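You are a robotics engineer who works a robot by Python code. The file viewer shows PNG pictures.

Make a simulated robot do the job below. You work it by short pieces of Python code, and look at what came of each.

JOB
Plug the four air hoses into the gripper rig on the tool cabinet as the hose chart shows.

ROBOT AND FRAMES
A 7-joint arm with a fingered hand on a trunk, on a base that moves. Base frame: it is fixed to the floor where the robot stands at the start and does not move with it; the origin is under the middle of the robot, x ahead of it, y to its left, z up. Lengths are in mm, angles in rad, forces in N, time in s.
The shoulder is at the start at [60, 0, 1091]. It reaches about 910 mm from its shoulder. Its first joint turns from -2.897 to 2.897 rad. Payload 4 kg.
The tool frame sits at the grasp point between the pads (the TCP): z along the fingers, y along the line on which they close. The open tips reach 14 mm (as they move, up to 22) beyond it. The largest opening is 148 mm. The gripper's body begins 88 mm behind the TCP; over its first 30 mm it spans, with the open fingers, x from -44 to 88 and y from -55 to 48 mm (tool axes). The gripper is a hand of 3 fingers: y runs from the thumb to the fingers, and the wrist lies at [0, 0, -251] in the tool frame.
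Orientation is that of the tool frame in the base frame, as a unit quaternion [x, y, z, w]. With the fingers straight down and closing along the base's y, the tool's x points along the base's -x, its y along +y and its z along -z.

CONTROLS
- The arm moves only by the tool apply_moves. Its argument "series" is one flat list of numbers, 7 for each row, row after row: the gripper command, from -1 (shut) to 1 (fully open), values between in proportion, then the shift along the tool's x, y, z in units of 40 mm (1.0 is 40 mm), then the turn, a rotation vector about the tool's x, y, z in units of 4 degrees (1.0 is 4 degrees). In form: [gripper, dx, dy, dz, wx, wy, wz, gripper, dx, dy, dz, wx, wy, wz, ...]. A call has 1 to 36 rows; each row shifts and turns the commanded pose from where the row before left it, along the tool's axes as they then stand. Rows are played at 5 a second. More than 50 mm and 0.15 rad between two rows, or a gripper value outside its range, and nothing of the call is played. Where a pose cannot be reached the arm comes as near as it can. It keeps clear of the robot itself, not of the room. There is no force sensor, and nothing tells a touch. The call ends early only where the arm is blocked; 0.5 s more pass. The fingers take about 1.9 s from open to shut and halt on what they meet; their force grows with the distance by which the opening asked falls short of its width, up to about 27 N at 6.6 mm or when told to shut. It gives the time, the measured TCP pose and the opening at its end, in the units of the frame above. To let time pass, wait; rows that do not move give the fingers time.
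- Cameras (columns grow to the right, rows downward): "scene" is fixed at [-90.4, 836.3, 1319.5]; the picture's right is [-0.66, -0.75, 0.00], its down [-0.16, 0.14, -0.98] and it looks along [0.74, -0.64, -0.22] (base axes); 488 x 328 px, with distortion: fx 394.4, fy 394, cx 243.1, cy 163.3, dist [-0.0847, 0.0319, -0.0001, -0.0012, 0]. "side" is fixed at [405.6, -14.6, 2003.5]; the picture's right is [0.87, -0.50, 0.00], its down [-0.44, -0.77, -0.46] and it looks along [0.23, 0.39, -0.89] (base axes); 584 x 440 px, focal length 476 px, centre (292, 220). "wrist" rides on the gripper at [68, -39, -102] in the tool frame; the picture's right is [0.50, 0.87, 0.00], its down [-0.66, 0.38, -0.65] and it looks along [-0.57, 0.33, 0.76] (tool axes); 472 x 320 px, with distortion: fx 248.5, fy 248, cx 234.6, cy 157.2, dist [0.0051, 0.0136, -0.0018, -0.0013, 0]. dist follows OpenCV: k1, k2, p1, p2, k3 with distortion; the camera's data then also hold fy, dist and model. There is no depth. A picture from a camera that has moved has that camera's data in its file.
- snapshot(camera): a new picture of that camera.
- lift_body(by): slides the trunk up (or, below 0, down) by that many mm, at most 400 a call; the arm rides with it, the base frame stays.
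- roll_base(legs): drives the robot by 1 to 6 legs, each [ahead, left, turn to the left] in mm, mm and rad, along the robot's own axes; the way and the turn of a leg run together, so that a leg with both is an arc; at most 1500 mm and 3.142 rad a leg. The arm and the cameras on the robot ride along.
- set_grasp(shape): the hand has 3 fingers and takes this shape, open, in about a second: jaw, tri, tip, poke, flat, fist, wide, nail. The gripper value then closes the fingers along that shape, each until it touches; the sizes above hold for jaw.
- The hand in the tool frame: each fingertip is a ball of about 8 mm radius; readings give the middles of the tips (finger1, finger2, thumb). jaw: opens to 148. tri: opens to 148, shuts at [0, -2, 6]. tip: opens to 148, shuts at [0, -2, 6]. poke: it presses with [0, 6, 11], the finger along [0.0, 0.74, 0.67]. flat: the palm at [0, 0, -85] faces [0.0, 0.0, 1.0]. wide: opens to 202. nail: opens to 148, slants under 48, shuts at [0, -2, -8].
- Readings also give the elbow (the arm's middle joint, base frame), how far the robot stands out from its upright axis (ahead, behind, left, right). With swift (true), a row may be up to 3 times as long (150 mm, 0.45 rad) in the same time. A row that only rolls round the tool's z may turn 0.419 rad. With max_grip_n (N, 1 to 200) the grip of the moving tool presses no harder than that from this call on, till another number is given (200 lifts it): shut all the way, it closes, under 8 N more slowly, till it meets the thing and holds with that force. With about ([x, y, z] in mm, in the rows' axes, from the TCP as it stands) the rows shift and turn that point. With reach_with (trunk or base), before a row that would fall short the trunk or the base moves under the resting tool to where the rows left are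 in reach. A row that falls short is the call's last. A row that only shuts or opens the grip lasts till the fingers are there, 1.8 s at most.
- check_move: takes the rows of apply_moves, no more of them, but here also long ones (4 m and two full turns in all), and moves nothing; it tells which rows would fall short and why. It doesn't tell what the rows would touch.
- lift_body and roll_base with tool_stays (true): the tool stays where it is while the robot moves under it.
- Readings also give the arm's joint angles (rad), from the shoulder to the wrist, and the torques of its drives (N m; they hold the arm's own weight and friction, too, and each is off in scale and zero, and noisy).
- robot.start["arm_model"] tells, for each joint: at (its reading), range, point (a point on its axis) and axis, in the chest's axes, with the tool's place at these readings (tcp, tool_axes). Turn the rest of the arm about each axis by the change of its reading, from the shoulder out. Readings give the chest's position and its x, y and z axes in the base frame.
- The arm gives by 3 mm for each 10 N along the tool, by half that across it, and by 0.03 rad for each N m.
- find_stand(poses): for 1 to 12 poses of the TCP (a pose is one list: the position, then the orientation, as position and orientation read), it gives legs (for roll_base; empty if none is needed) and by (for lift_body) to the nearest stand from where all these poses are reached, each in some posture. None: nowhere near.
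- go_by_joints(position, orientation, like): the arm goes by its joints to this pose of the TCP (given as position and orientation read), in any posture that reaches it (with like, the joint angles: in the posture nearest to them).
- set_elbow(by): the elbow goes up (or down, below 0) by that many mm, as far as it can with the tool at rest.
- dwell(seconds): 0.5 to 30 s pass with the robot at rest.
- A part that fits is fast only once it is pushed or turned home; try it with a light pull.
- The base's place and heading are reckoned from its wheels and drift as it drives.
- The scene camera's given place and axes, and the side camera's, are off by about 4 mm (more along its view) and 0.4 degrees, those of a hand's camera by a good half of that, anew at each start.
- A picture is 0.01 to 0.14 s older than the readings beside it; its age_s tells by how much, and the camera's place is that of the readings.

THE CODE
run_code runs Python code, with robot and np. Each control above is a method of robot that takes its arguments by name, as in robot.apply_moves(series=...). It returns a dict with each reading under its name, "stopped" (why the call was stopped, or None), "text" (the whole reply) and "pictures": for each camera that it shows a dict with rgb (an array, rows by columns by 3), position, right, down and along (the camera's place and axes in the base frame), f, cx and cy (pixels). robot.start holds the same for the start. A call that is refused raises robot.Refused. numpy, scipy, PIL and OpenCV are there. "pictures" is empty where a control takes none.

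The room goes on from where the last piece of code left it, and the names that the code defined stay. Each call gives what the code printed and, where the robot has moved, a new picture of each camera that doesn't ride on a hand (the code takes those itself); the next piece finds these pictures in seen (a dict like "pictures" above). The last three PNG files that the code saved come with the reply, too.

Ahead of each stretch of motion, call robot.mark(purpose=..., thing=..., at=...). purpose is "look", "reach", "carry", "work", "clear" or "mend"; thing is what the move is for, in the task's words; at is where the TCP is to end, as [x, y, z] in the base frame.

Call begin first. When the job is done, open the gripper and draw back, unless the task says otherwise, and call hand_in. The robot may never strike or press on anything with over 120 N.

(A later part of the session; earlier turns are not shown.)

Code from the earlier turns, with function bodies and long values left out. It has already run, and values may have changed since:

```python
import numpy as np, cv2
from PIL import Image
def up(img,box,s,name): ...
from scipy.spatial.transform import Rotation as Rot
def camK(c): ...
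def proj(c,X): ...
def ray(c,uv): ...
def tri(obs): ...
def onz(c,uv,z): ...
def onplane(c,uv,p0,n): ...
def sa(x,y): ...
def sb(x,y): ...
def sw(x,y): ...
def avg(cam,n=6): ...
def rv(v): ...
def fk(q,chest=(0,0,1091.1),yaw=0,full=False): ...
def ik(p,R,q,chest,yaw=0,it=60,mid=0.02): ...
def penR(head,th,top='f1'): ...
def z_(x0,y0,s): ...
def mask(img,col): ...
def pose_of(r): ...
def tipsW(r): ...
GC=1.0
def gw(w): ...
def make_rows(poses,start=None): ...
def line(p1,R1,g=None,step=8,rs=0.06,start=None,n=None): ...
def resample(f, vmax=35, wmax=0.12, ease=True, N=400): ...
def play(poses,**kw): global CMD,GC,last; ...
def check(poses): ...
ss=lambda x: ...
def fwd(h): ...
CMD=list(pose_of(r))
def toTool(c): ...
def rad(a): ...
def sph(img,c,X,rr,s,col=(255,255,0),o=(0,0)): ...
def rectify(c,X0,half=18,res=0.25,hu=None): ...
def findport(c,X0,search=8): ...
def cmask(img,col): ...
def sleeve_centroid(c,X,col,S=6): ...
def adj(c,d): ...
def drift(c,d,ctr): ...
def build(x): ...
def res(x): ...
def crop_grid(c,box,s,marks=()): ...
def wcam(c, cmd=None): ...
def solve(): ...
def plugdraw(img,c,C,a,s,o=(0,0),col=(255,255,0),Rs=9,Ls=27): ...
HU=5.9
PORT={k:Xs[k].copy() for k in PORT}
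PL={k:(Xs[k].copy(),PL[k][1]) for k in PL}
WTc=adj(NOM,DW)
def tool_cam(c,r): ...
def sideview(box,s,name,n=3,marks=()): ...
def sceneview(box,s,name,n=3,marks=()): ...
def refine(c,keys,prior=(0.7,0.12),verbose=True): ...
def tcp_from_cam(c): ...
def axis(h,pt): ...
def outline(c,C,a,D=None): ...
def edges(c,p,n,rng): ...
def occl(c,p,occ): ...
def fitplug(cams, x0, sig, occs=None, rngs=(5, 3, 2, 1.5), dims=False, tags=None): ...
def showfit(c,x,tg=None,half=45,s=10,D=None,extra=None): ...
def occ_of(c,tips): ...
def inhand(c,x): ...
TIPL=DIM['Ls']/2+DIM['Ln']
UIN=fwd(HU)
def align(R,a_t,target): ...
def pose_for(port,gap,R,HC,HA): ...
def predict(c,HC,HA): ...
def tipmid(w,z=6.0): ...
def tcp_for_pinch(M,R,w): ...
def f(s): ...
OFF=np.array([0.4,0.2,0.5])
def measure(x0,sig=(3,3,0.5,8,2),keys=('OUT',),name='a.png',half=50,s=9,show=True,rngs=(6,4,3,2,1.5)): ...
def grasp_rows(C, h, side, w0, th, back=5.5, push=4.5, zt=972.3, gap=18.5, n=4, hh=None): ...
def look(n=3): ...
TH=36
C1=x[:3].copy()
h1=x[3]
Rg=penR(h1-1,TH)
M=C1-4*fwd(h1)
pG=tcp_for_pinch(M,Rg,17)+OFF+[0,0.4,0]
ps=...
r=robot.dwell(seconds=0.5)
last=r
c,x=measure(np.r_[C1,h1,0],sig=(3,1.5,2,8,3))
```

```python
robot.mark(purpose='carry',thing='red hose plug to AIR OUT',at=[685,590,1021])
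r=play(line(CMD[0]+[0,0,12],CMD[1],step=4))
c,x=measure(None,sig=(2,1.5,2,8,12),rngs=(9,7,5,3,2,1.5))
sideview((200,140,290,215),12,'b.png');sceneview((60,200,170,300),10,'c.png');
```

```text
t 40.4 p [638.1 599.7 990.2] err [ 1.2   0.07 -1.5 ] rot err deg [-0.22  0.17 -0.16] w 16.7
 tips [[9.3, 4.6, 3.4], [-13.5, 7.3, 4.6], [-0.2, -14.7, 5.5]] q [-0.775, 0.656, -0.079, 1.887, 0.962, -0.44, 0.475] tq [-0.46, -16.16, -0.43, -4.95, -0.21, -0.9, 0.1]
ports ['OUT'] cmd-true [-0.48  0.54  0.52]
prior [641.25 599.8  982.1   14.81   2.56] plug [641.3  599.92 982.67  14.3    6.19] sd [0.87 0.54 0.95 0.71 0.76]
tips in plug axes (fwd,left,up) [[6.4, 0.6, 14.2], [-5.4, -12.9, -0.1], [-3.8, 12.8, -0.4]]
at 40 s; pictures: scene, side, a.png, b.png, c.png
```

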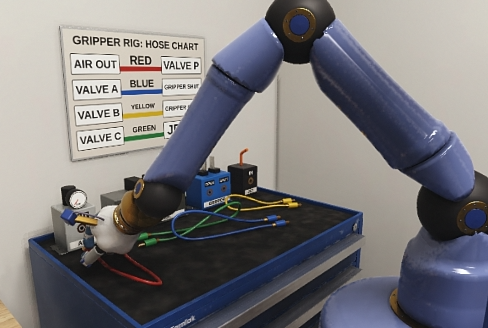

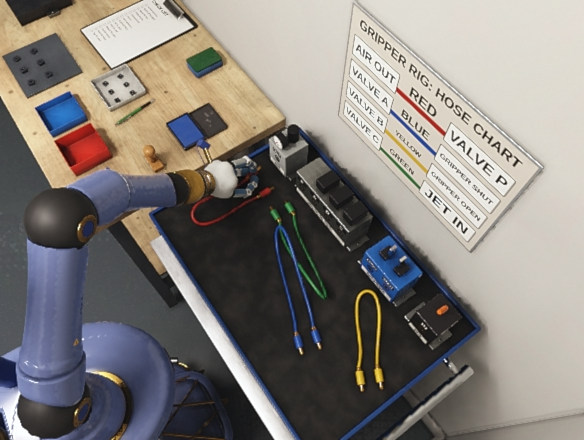

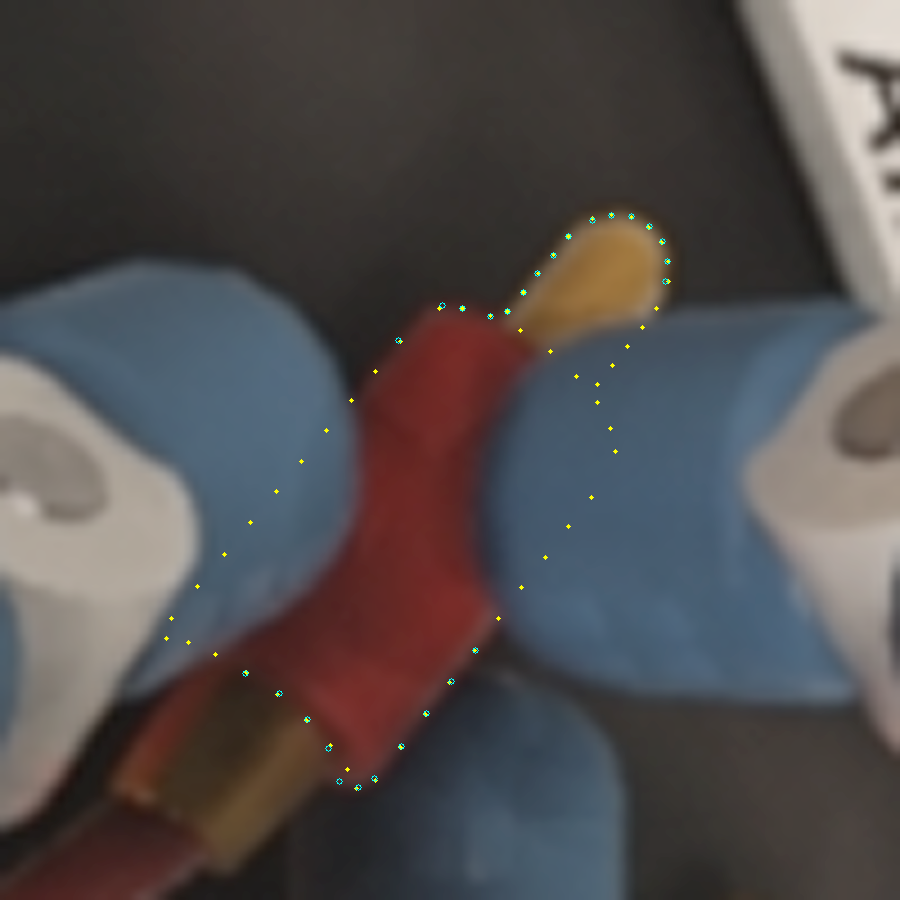

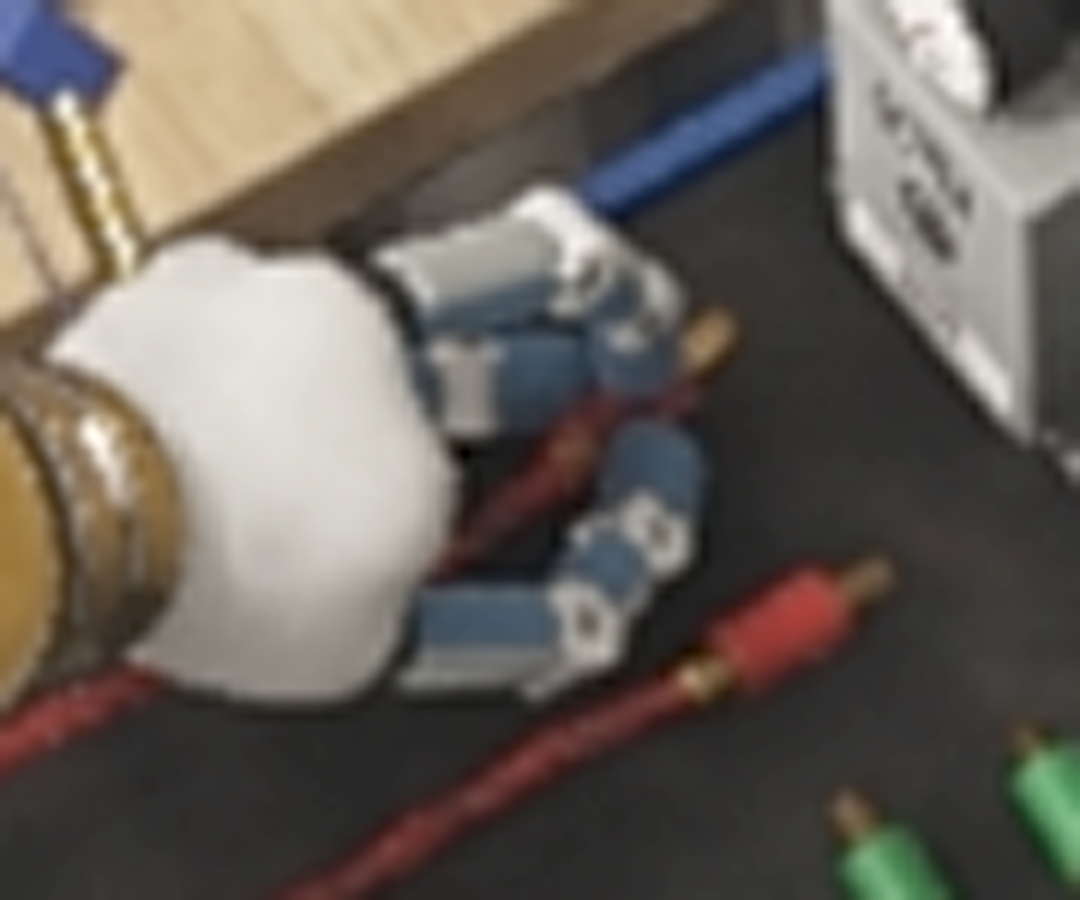

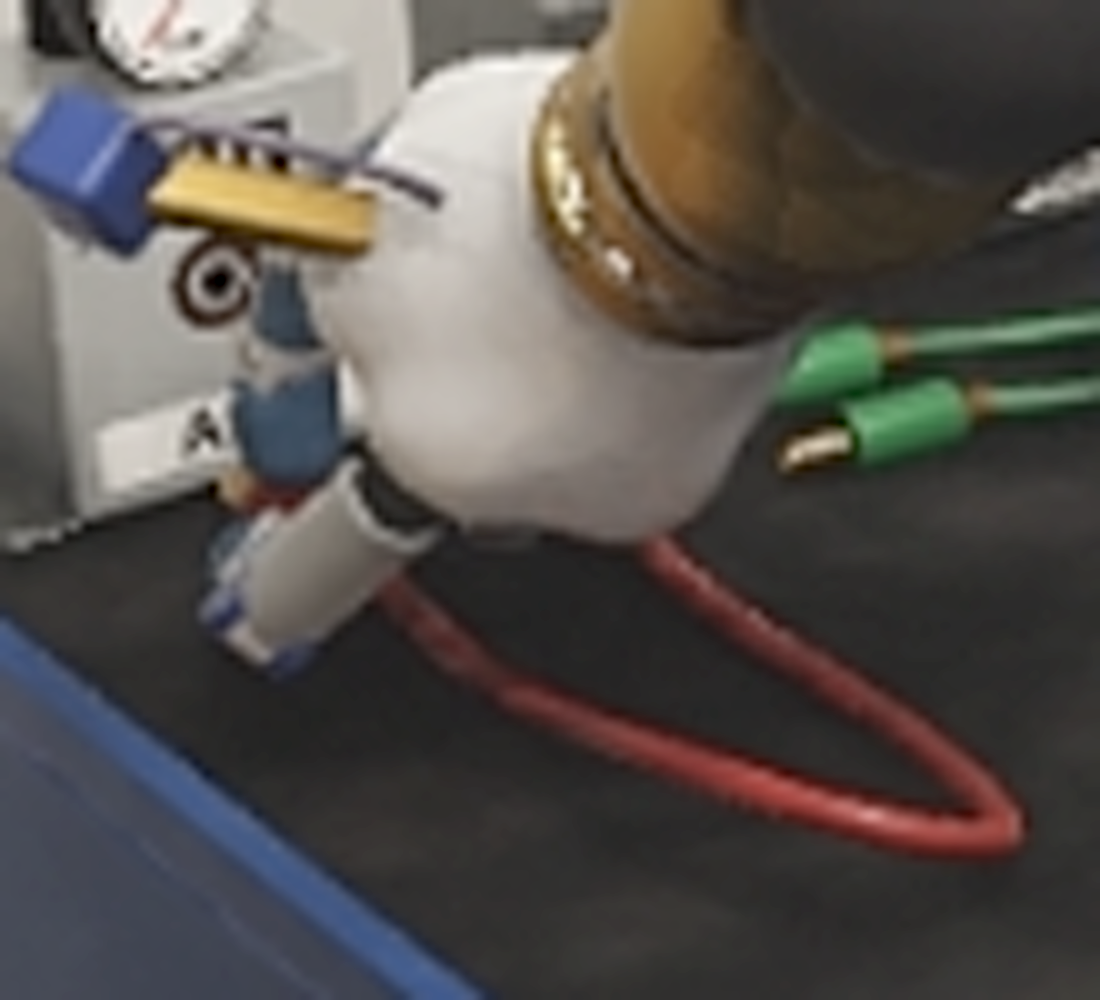

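```python
HC,HA=inhand(c,x)
def R_for(HA,R,pitch=0.):
    # yaw about vertical, then pitch about the level cross axis
    a=R@HA;h=np.degrees(np.arctan2(a[1],a[0]));pt=np.degrees(np.arcsin(a[2]))
    R1=rv([0,0,np.radians(HU-h)])@R
    return rv(-fwd(HU+90)*np.radians(pitch-pt))@R1
Ri=R_for(HA,CMD[1],1.0)
pi_=pose_for('OUT',10,Ri,HC,HA)+OFF
p0,R0=CMD
def f(s):
    d=pi_-p0
    return p0+np.array([d[0]*s*s,d[1]*s,d[2]*(1-(1-s)**1.6)]),R0@rv(Rot.from_matrix(R0.T@Ri).as_rotvec()*ss(s)),GC
r=play(resample(f,vmax=8))
def measure_port(port,keys=None,name='a.png',sig=(2,1.0,2,8,12),rngs=(8,6,4,3,2,1.5),x0=None):
    global HC,HA
    c=refine(look(),list(keys or [port]),verbose=False);pt,Rt=tcp_from_cam(c)
    oc=occ_of(c,last['fingertips']);T=np.array(last['fingertips'])@Rt.T+pt
    if x0 is None: x0=predict(c,HC,HA)
    x,sd,tg,D=fitplug([c],x0,sig,occs=[[o for i,o in enumerate(oc) if i//4!=1]],rngs=rngs)
    a=axis(x[3],x[4]);l=fwd(x[3]+90);u=np.cross(a,l)
    tip=x[:3]+a*TIPL;e=(tip-PORT[port])@np.c_[UIN,fwd(HU+90),[0,0,1]]
    print('ports',[k for k,_ in c['ports']],'cmd-true',CMD[0]-pt);print('prior',x0,'plug',x,'sd',sd)
    print('tips in plug axes',((T-x[:3])@np.c_[a,l,u]).round(1).tolist());print('NIPPLE TIP (in,left,up)',e,'yaw err',round(x[3]-HU,1),'pitch',round(x[4],1))
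    def ex(im,o,s):
        pp=(proj(c,[PORT[port]-UIN*t for t in (0,5,10,15,20,25)])-o+.5)*s-.5
        for q in pp: cv2.drawMarker(im,tuple(q.round().astype(int).tolist()),(0,255,0),0,9)
    Image.fromarray(showfit(c,x,tg[0],half=55,s=9,extra=ex)).save(name)
    HC,HA=inhand(c,x)
    return c,x,e
c,x,e=measure_port('OUT')
sd1=sideview((235,130,305,195),15,'b.png');sc1=sceneview((50,195,130,270),13,'c.png');
```

```text
t 42.6 p [ 668.6  588.5 1019.7] err [ 0.02  0.57 -0.93] rot err deg [-0.16  0.34 -0.16] w 15.0
 tips [[7.7, 5.0, 4.8], [-12.9, 7.3, 4.5], [0.6, -16.0, 5.5]] q [-0.82, 0.661, -0.182, 1.686, 1.801, -0.363, -0.265] tq [-0.44, -17.25, -0.87, -5.5, -0.35, -0.22, 0.14]
ports ['OUT'] cmd-true [0.11 0.63 0.28]
prior [ 671.64  587.47 1011.49    5.73    0.65] plug [ 671.77  587.29 1010.74    2.71    5.81] sd [0.64 0.63 0.95 0.72 0.88]
tips in plug axes [[7.7, -0.0, 12.5], [-4.5, -12.7, 1.5], [-4.5, 14.3, 0.8]]
NIPPLE TIP (in,left,up) [-9.87 -2.25  1.84] yaw err -3.2 pitch 5.8
at 45 s; pictures: scene, side, a.png, b.png, c.png
```

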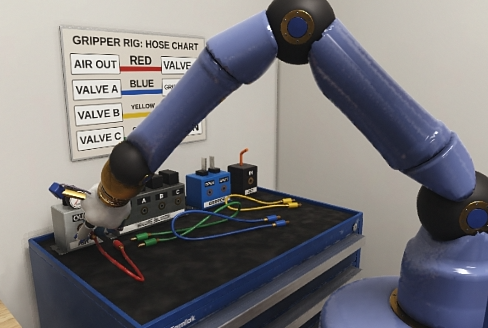

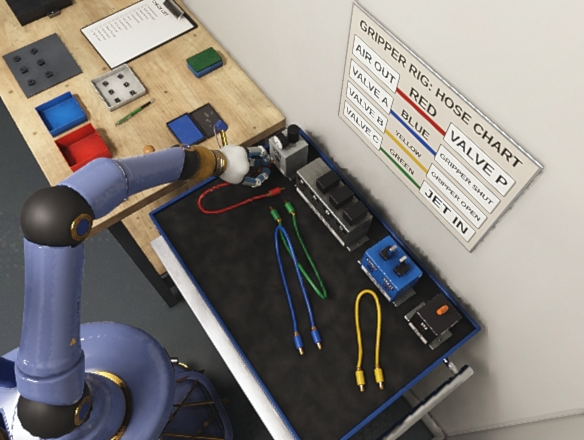

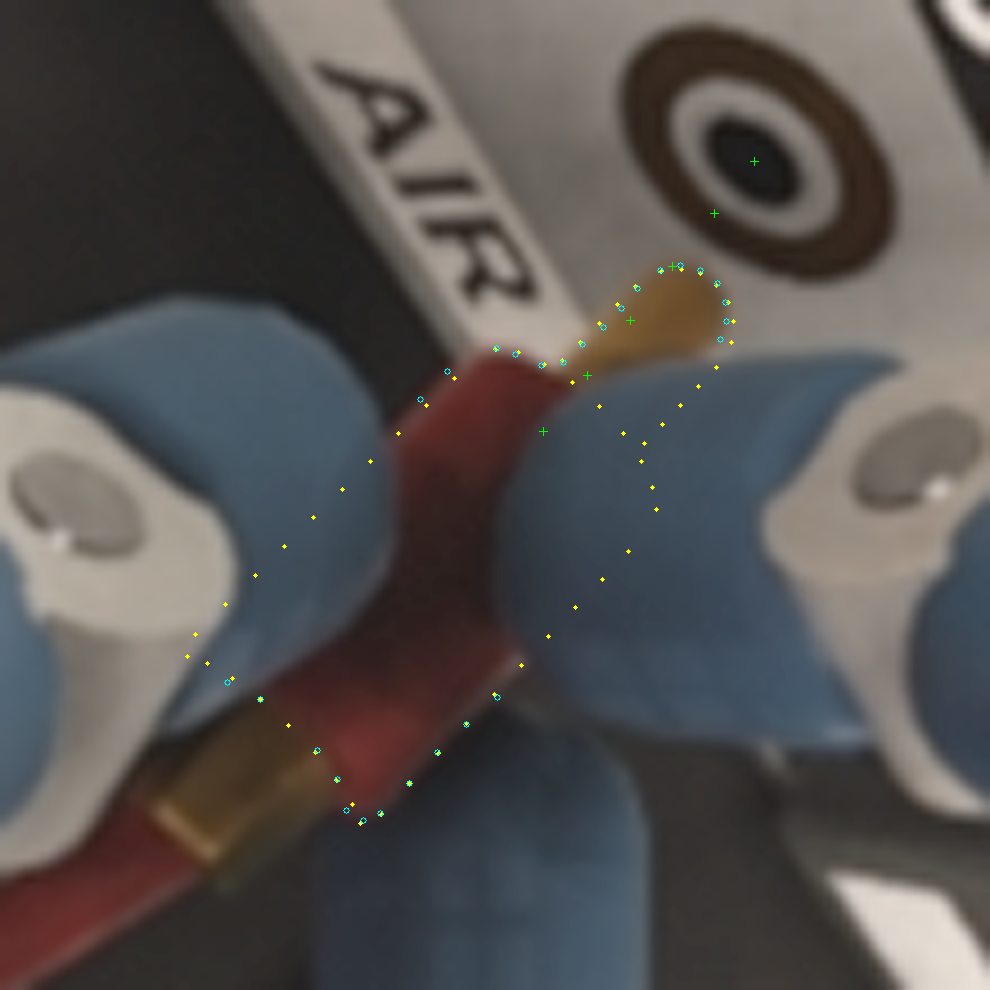

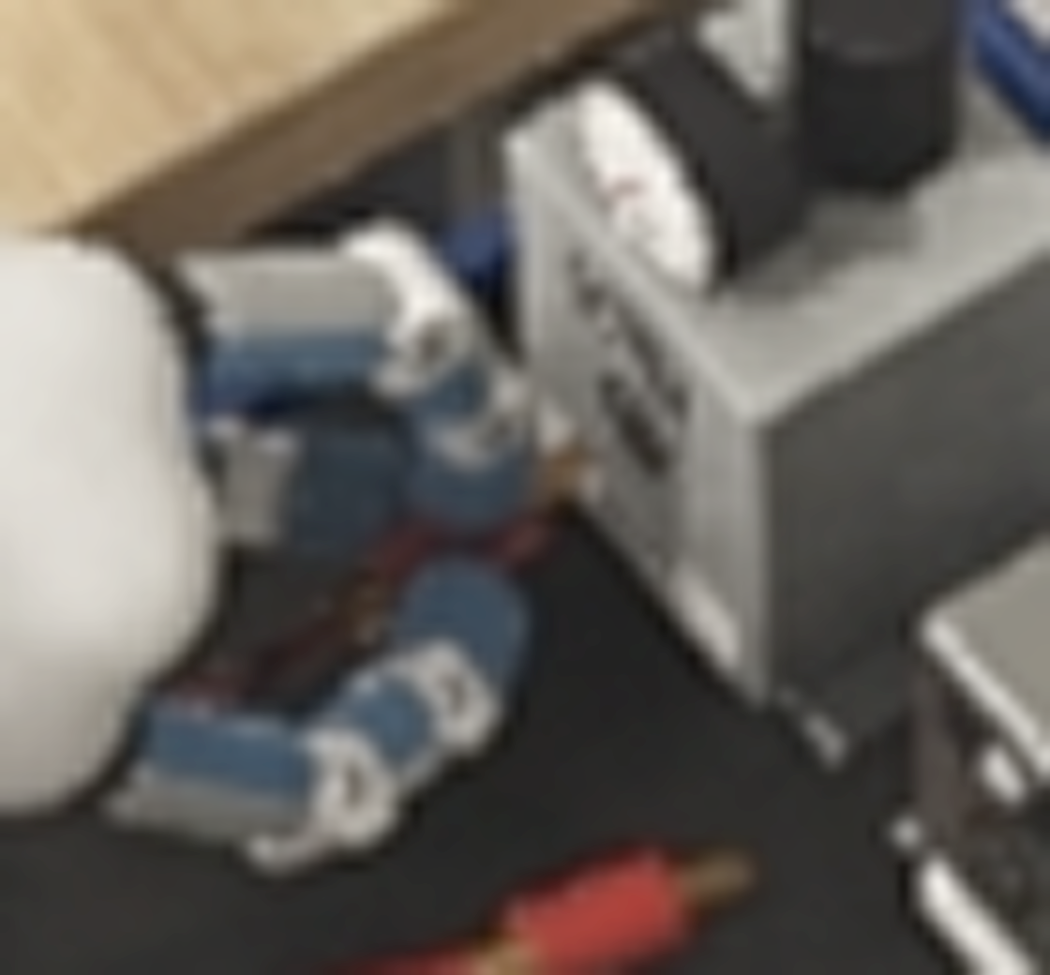

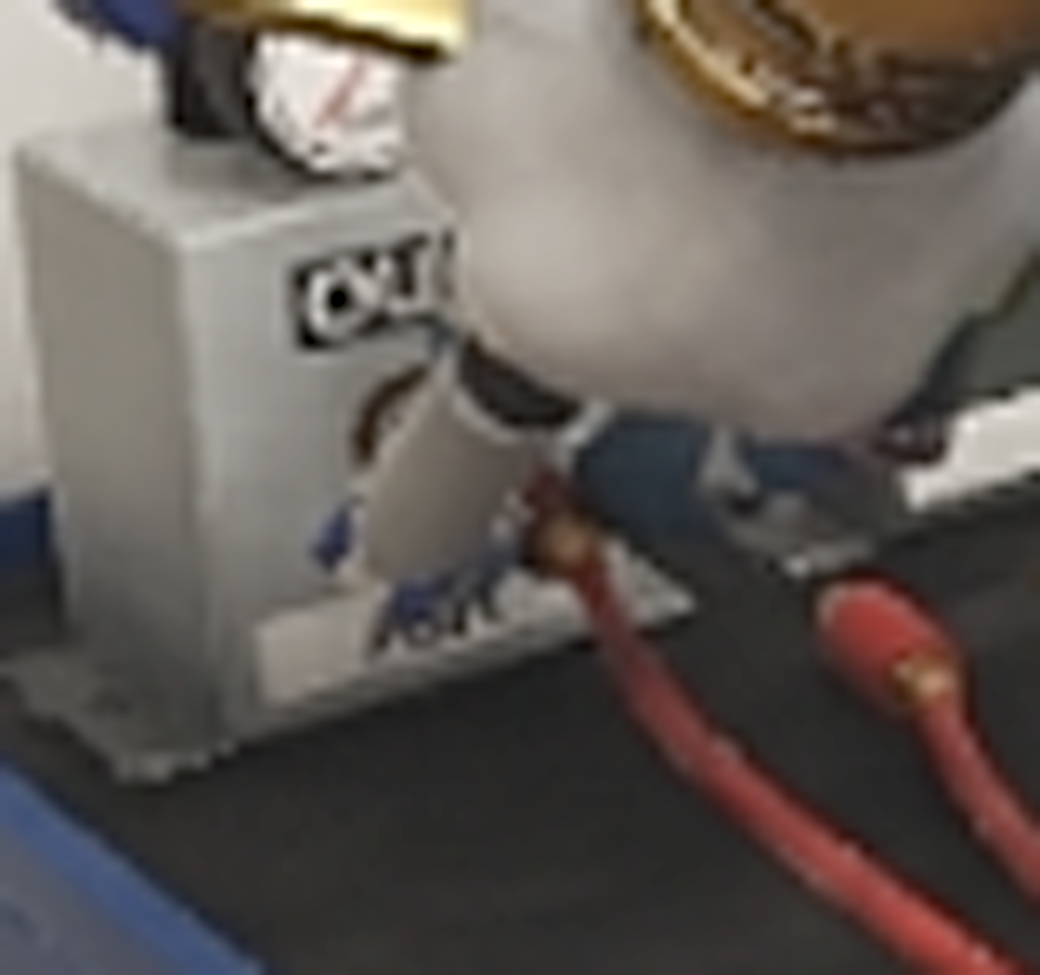

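```python
_look=look
def look(n=1): return _look(n)
c,x,e=measure_port('OUT',name='b.png')
B3=np.c_[UIN,fwd(HU+90),[0,0,1]]
def approach(e,x,depths,dpitch=0.,yawfix=True):
    tipT=HC+HA*TIPL;p0,R0=CMD
    tip0=p0+R0@tipT
    R1=rv(-fwd(HU+90)*np.radians(dpitch))@rv([0,0,np.radians(HU-x[3]) if yawfix else 0])@R0
    ps=[]
    for i,d in enumerate(depths):
        s=min(1,(i+1)/2)
        R=R0@rv(Rot.from_matrix(R0.T@R1).as_rotvec()*s)
        ps.append((tip0+B3@np.array([d-e[0],-e[1]*s,-e[2]*s])-R@tipT,R,GC))
    return ps
robot.mark(purpose='work',thing='red hose plug into AIR OUT',at=[693,592,1019])
if abs(e[1])<6 and abs(e[2])<6:
    r=play(approach(e,x,[-8,-5,-2,1,4,7]))
    c,x,e=measure_port('OUT')
```

```text
ports ['OUT'] cmd-true [0.11 0.6  0.24]
prior [ 671.78  587.32 1010.77    2.71    5.82] plug [ 672.73  587.43 1009.41    2.36    9.61] sd [0.63 0.61 0.92 0.75 0.99]
tips in plug axes [[7.8, -0.1, 13.5], [-5.0, -12.8, 3.3], [-5.3, 14.2, 2.6]]
NIPPLE TIP (in,left,up) [-9.17 -2.36  2.38] yaw err -3.5 pitch 9.6
t 46.4 p [ 684.4  588.8 1016.6] err [-0.17 -1.15 -1.66] rot err deg [ 0.04  0.33 -0.44] w 12.0
 tips [[10.1, 6.2, 4.2], [-9.8, 5.2, 4.1], [0.4, -12.7, 4.9]] q [-0.775, 0.684, -0.171, 1.651, 1.78, -0.3, -0.311] tq [-0.83, -17.86, -1.1, -5.56, -0.27, -0.14, 0.12]
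ports [] cmd-true [-0.41  0.78  0.77]
prior [ 689.22  589.52 1006.51    5.64    9.61] plug [ 690.16  591.57 1003.63   -2.7    23.37] sd [0.6  0.52 0.86 0.89 1.59]
tips in plug axes [[13.3, -1.0, 16.0], [-1.2, -12.1, 7.9], [-4.4, 8.3, 8.5]]
NIPPLE TIP (in,left,up) [ 6.41 -2.21  3.14] yaw err -8.6 pitch 23.4
at 46 s; pictures: scene, side, b.png, a.png
```

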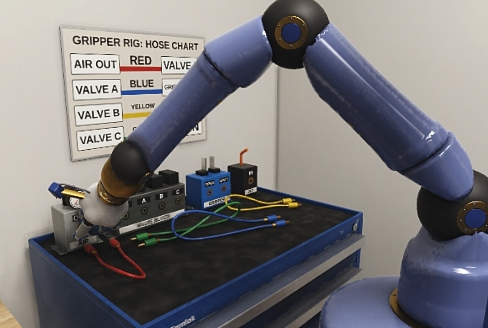

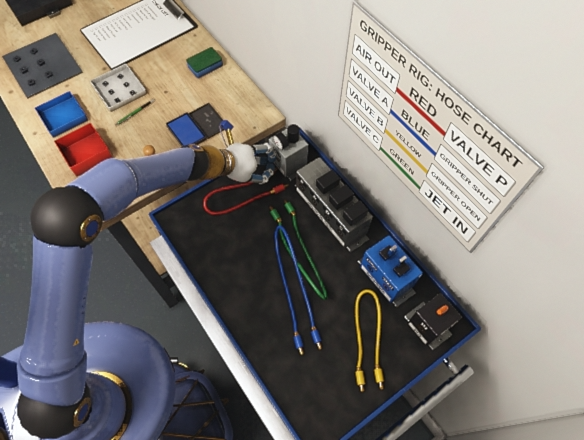

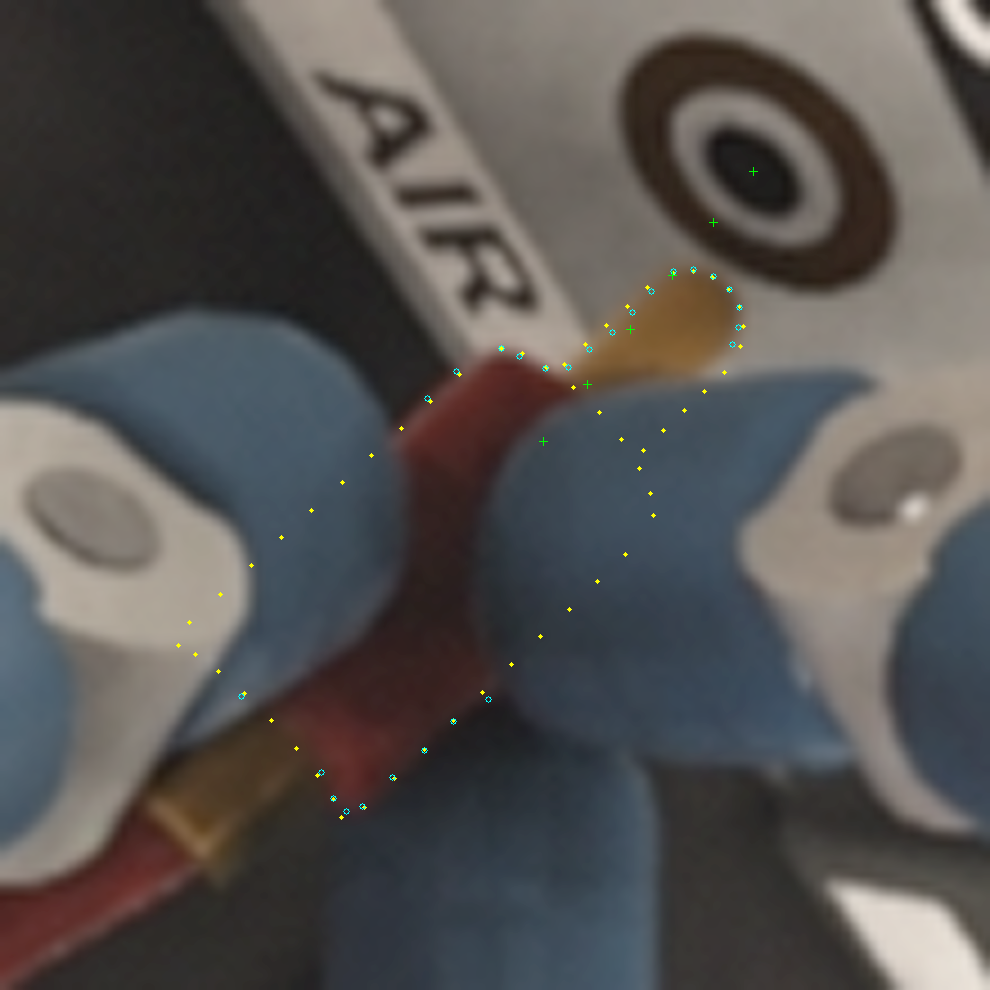

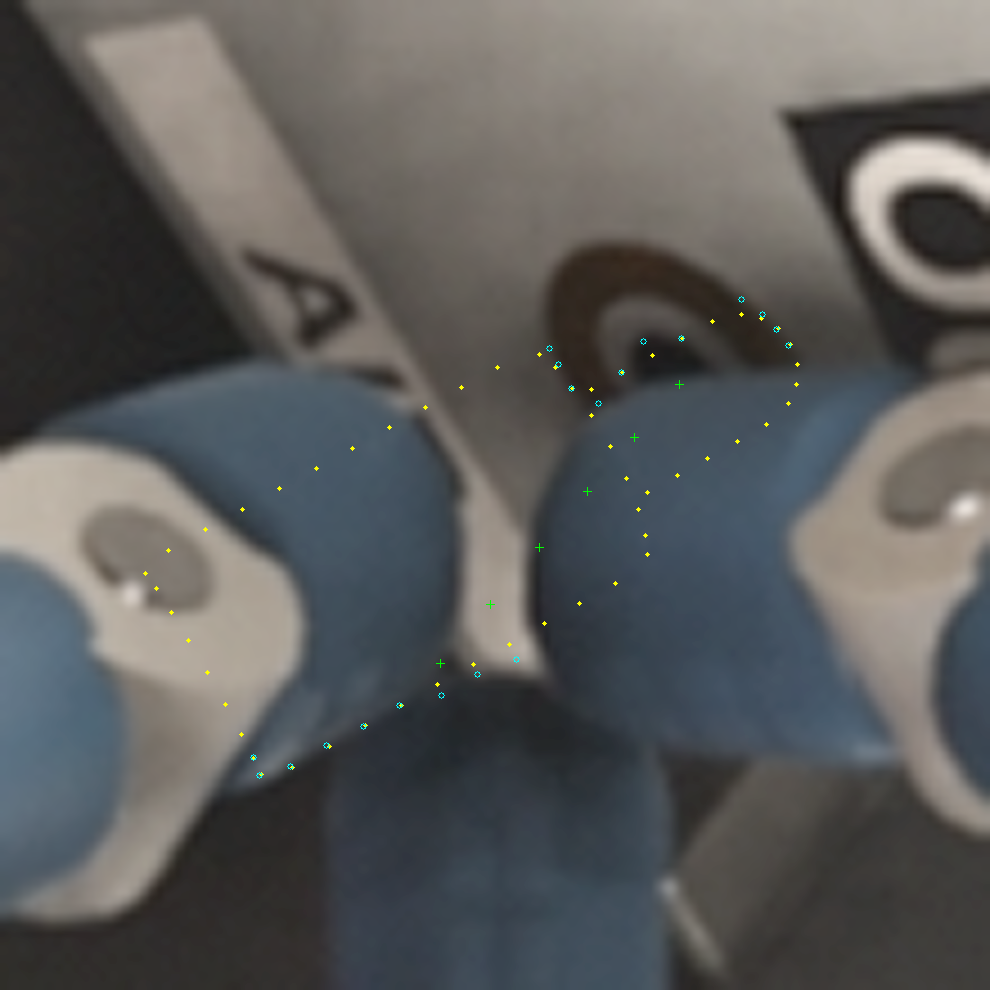

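```python
robot.mark(purpose='mend',thing='red hose plug',at=[625,590,1045])
Rg=penR(5,42)
r=play(line(np.array([625,590,1048.]),Rg,g=gw(50),step=20))
r=robot.set_grasp(shape='nail');last=r;GC=1.0;print(r['grip_width'],r['fingertips'])
r=play([(CMD[0],CMD[1],gw(40))])
c=look(3);cc=dict(WTc);cc['rgb']=c['rgb']
Image.fromarray(crop_grid(cc,(100,40,380,260),5,[(np.array(t),8) for t in last['fingertips']])).save('a.png')
sideview((190,120,310,225),9,'b.png');sceneview((40,170,160,300),8,'c.png');
```

```text
t 47.6 p [ 625.3  590.1 1047.7] err [ 0.3  0.1 -0.3] rot err deg [-0.04 -0.14 -0.1 ] w 50.2
 tips [[27.5, 17.0, 6.4], [-28.3, 17.2, 5.9], [0.0, -32.7, 6.0]] q [-0.86, 0.531, -0.148, 1.81, 1.803, -0.419, -0.26] tq [-0.15, -15.11, -0.5, -5.8, -0.34, -0.35, 0.13]
138.4 [[69.8, 40.0, 6.3], [-69.8, 40.3, 6.4], [-0.3, -81.2, 6.0]]
t 51.4 p [ 625.5  590.1 1047.7] err [ 0.5  0.1 -0.3] rot err deg [-0.12 -0.03 -0.01] w 40.0
 tips [[24.4, 13.0, -7.7], [-25.0, 13.9, -8.3], [0.1, -27.9, -8.3]] q [-0.859, 0.531, -0.147, 1.808, 1.806, -0.419, -0.264] tq [-0.34, -15.39, -0.62, -5.67, -0.27, -0.29, 0.09]
at 51 s; pictures: scene, side, a.png, b.png, c.png
```

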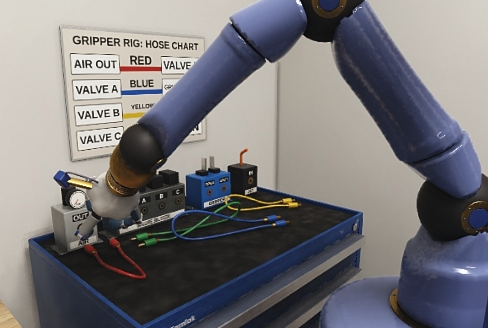

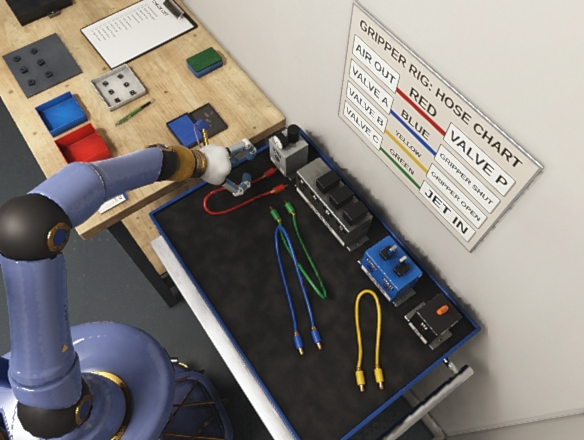

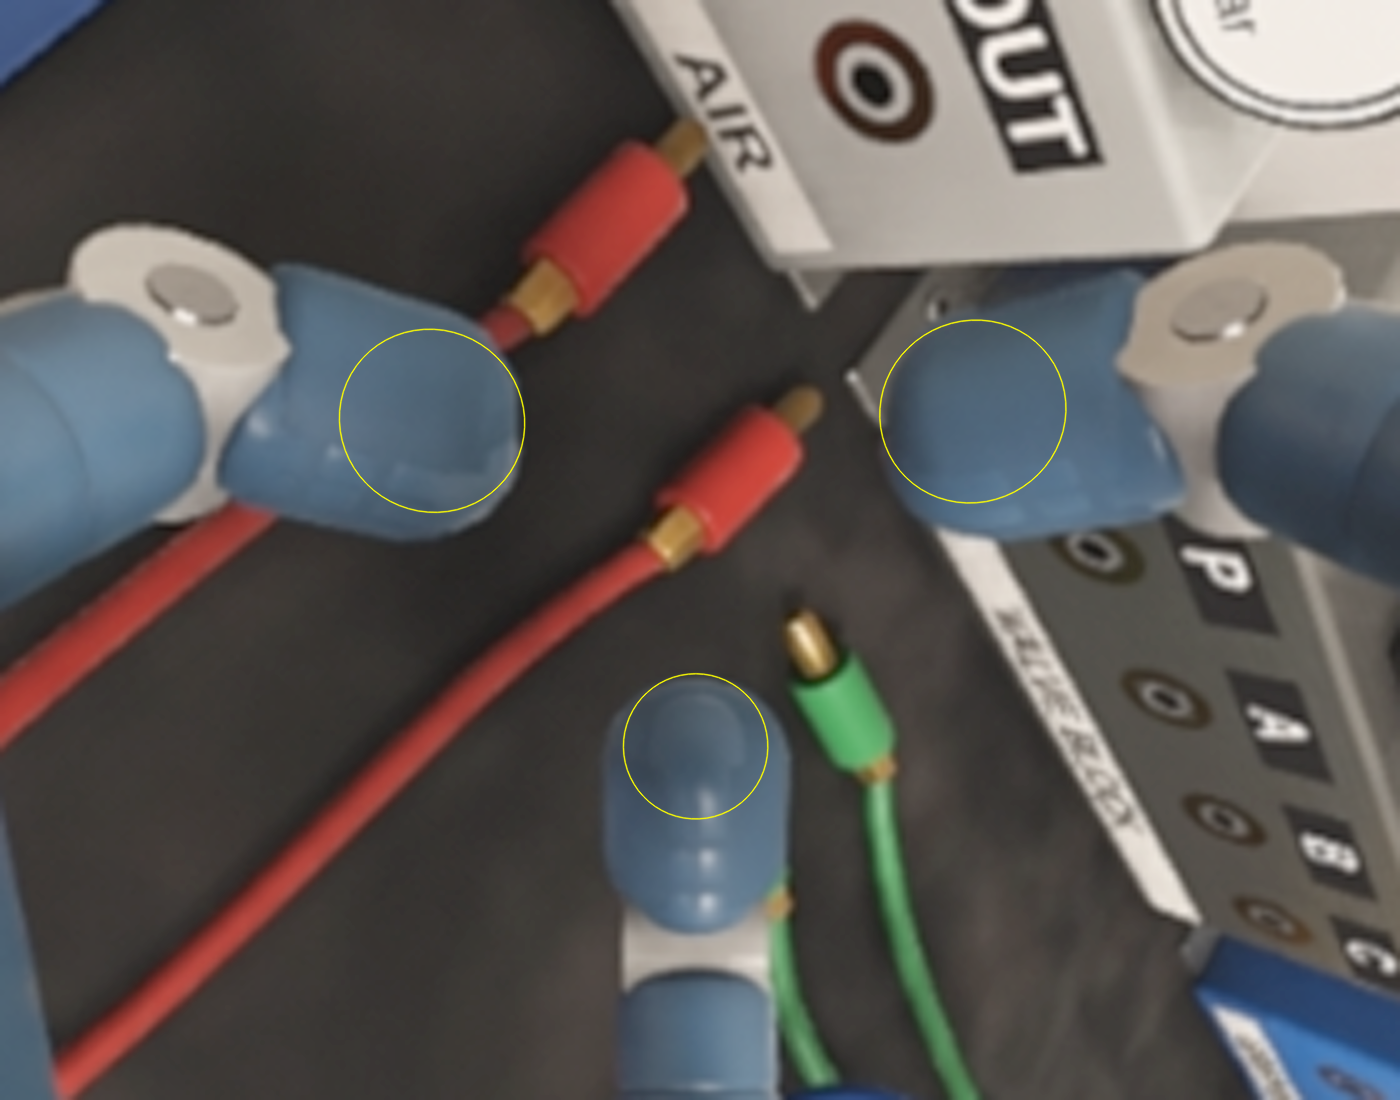

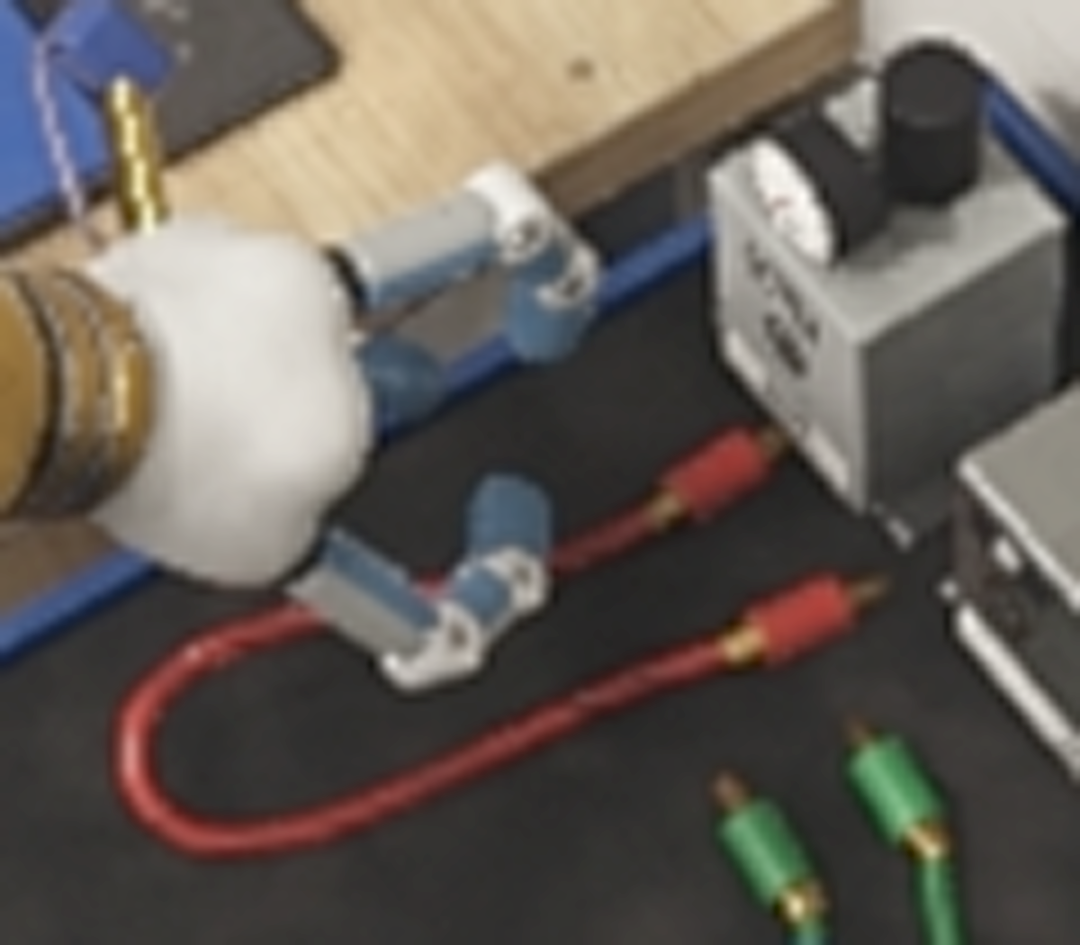

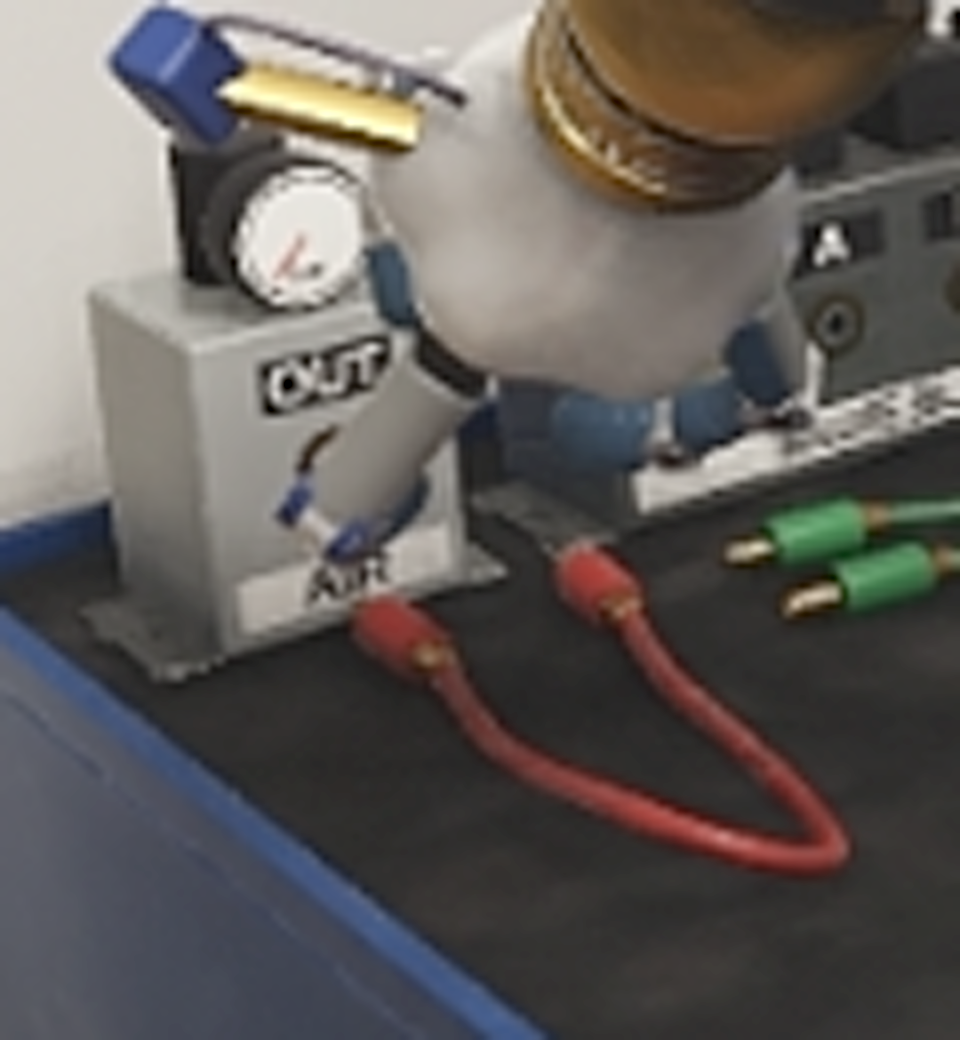

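```python
import time
c=refine(c,['OUT','A','B'],verbose=False)
x,sd,tg,D=fitplug([c],[680,587,970.4,0,0],[5,5,0.3,10,1],rngs=(10,8,6,4,3,2,1.5));print(x,sd)
x2,sd,tg2,D=fitplug([c],[675,541,970.4,0,0],[5,5,0.3,10,1],rngs=(10,8,6,4,3,2,1.5));print(x2,sd)
Image.fromarray(np.hstack([showfit(c,x,tg[0],half=40,s=8),showfit(c,x2,tg2[0],half=40,s=8)])).save('b.png')
PL['r2']=(x2[:3],x2[3])
r=robot.set_grasp(shape='jaw');last=r;GC=1.0
TH=35
C1=x[:3].copy();h1=x[3];Rg=penR(h1,TH)
M=C1-12*fwd(h1);M[2]=985
ph=tcp_for_pinch(M,Rg,34)+OFF
p0,R0=CMD;n=10;ps=[]
for i in range(1,n+1):
    s=i/n
    ps.append((p0+(ph-p0)*ss(0.5*s+0.5*s*s),R0@rv(Rot.from_matrix(R0.T@Rg).as_rotvec()*s),gw(max(34,148-15*i))))
r=play(ps)
t0=time.time()
c,x=measure(np.r_[C1,h1,0],sig=(3,3,0.3,8,1),keys=('OUT',),half=60,s=8,rngs=(6,5,3,2,1.5));print(time.time()-t0)
```

```text
[682.58 587.17 970.46   4.97   0.34] [0.25 0.14 0.29 0.4  0.54]
[679.84 534.6  970.42  -1.19  -0.06] [0.26 0.24 0.3  0.53 0.55]
t 54.9 p [674.2 588.2 998.8] err [ 0.93  1.68 -0.38] rot err deg [ 0.1   0.25 -0.32] w 35.0
 tips [[21.6, 12.2, 5.7], [-21.1, 12.0, 6.6], [0.1, -26.5, 5.9]] q [-0.909, 0.73, -0.279, 1.751, 1.278, -0.38, 0.33] tq [-0.46, -17.86, -1.43, -4.99, -0.26, -0.76, 0.13]
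ports [] cmd-true [-0.   -0.59  0.06]
prior [682.58 587.17 970.46   4.97   0.  ] plug [683.16 586.9  970.52   4.4    0.42] sd [0.26 0.2  0.29 0.45 0.5 ]
tips in plug axes (fwd,left,up) [[9.5, 1.2, 45.5], [-11.4, -19.9, 14.8], [-12.6, 24.0, 14.6]]
1.9425325393676758
at 55 s; pictures: scene, side, b.png, a.png
```

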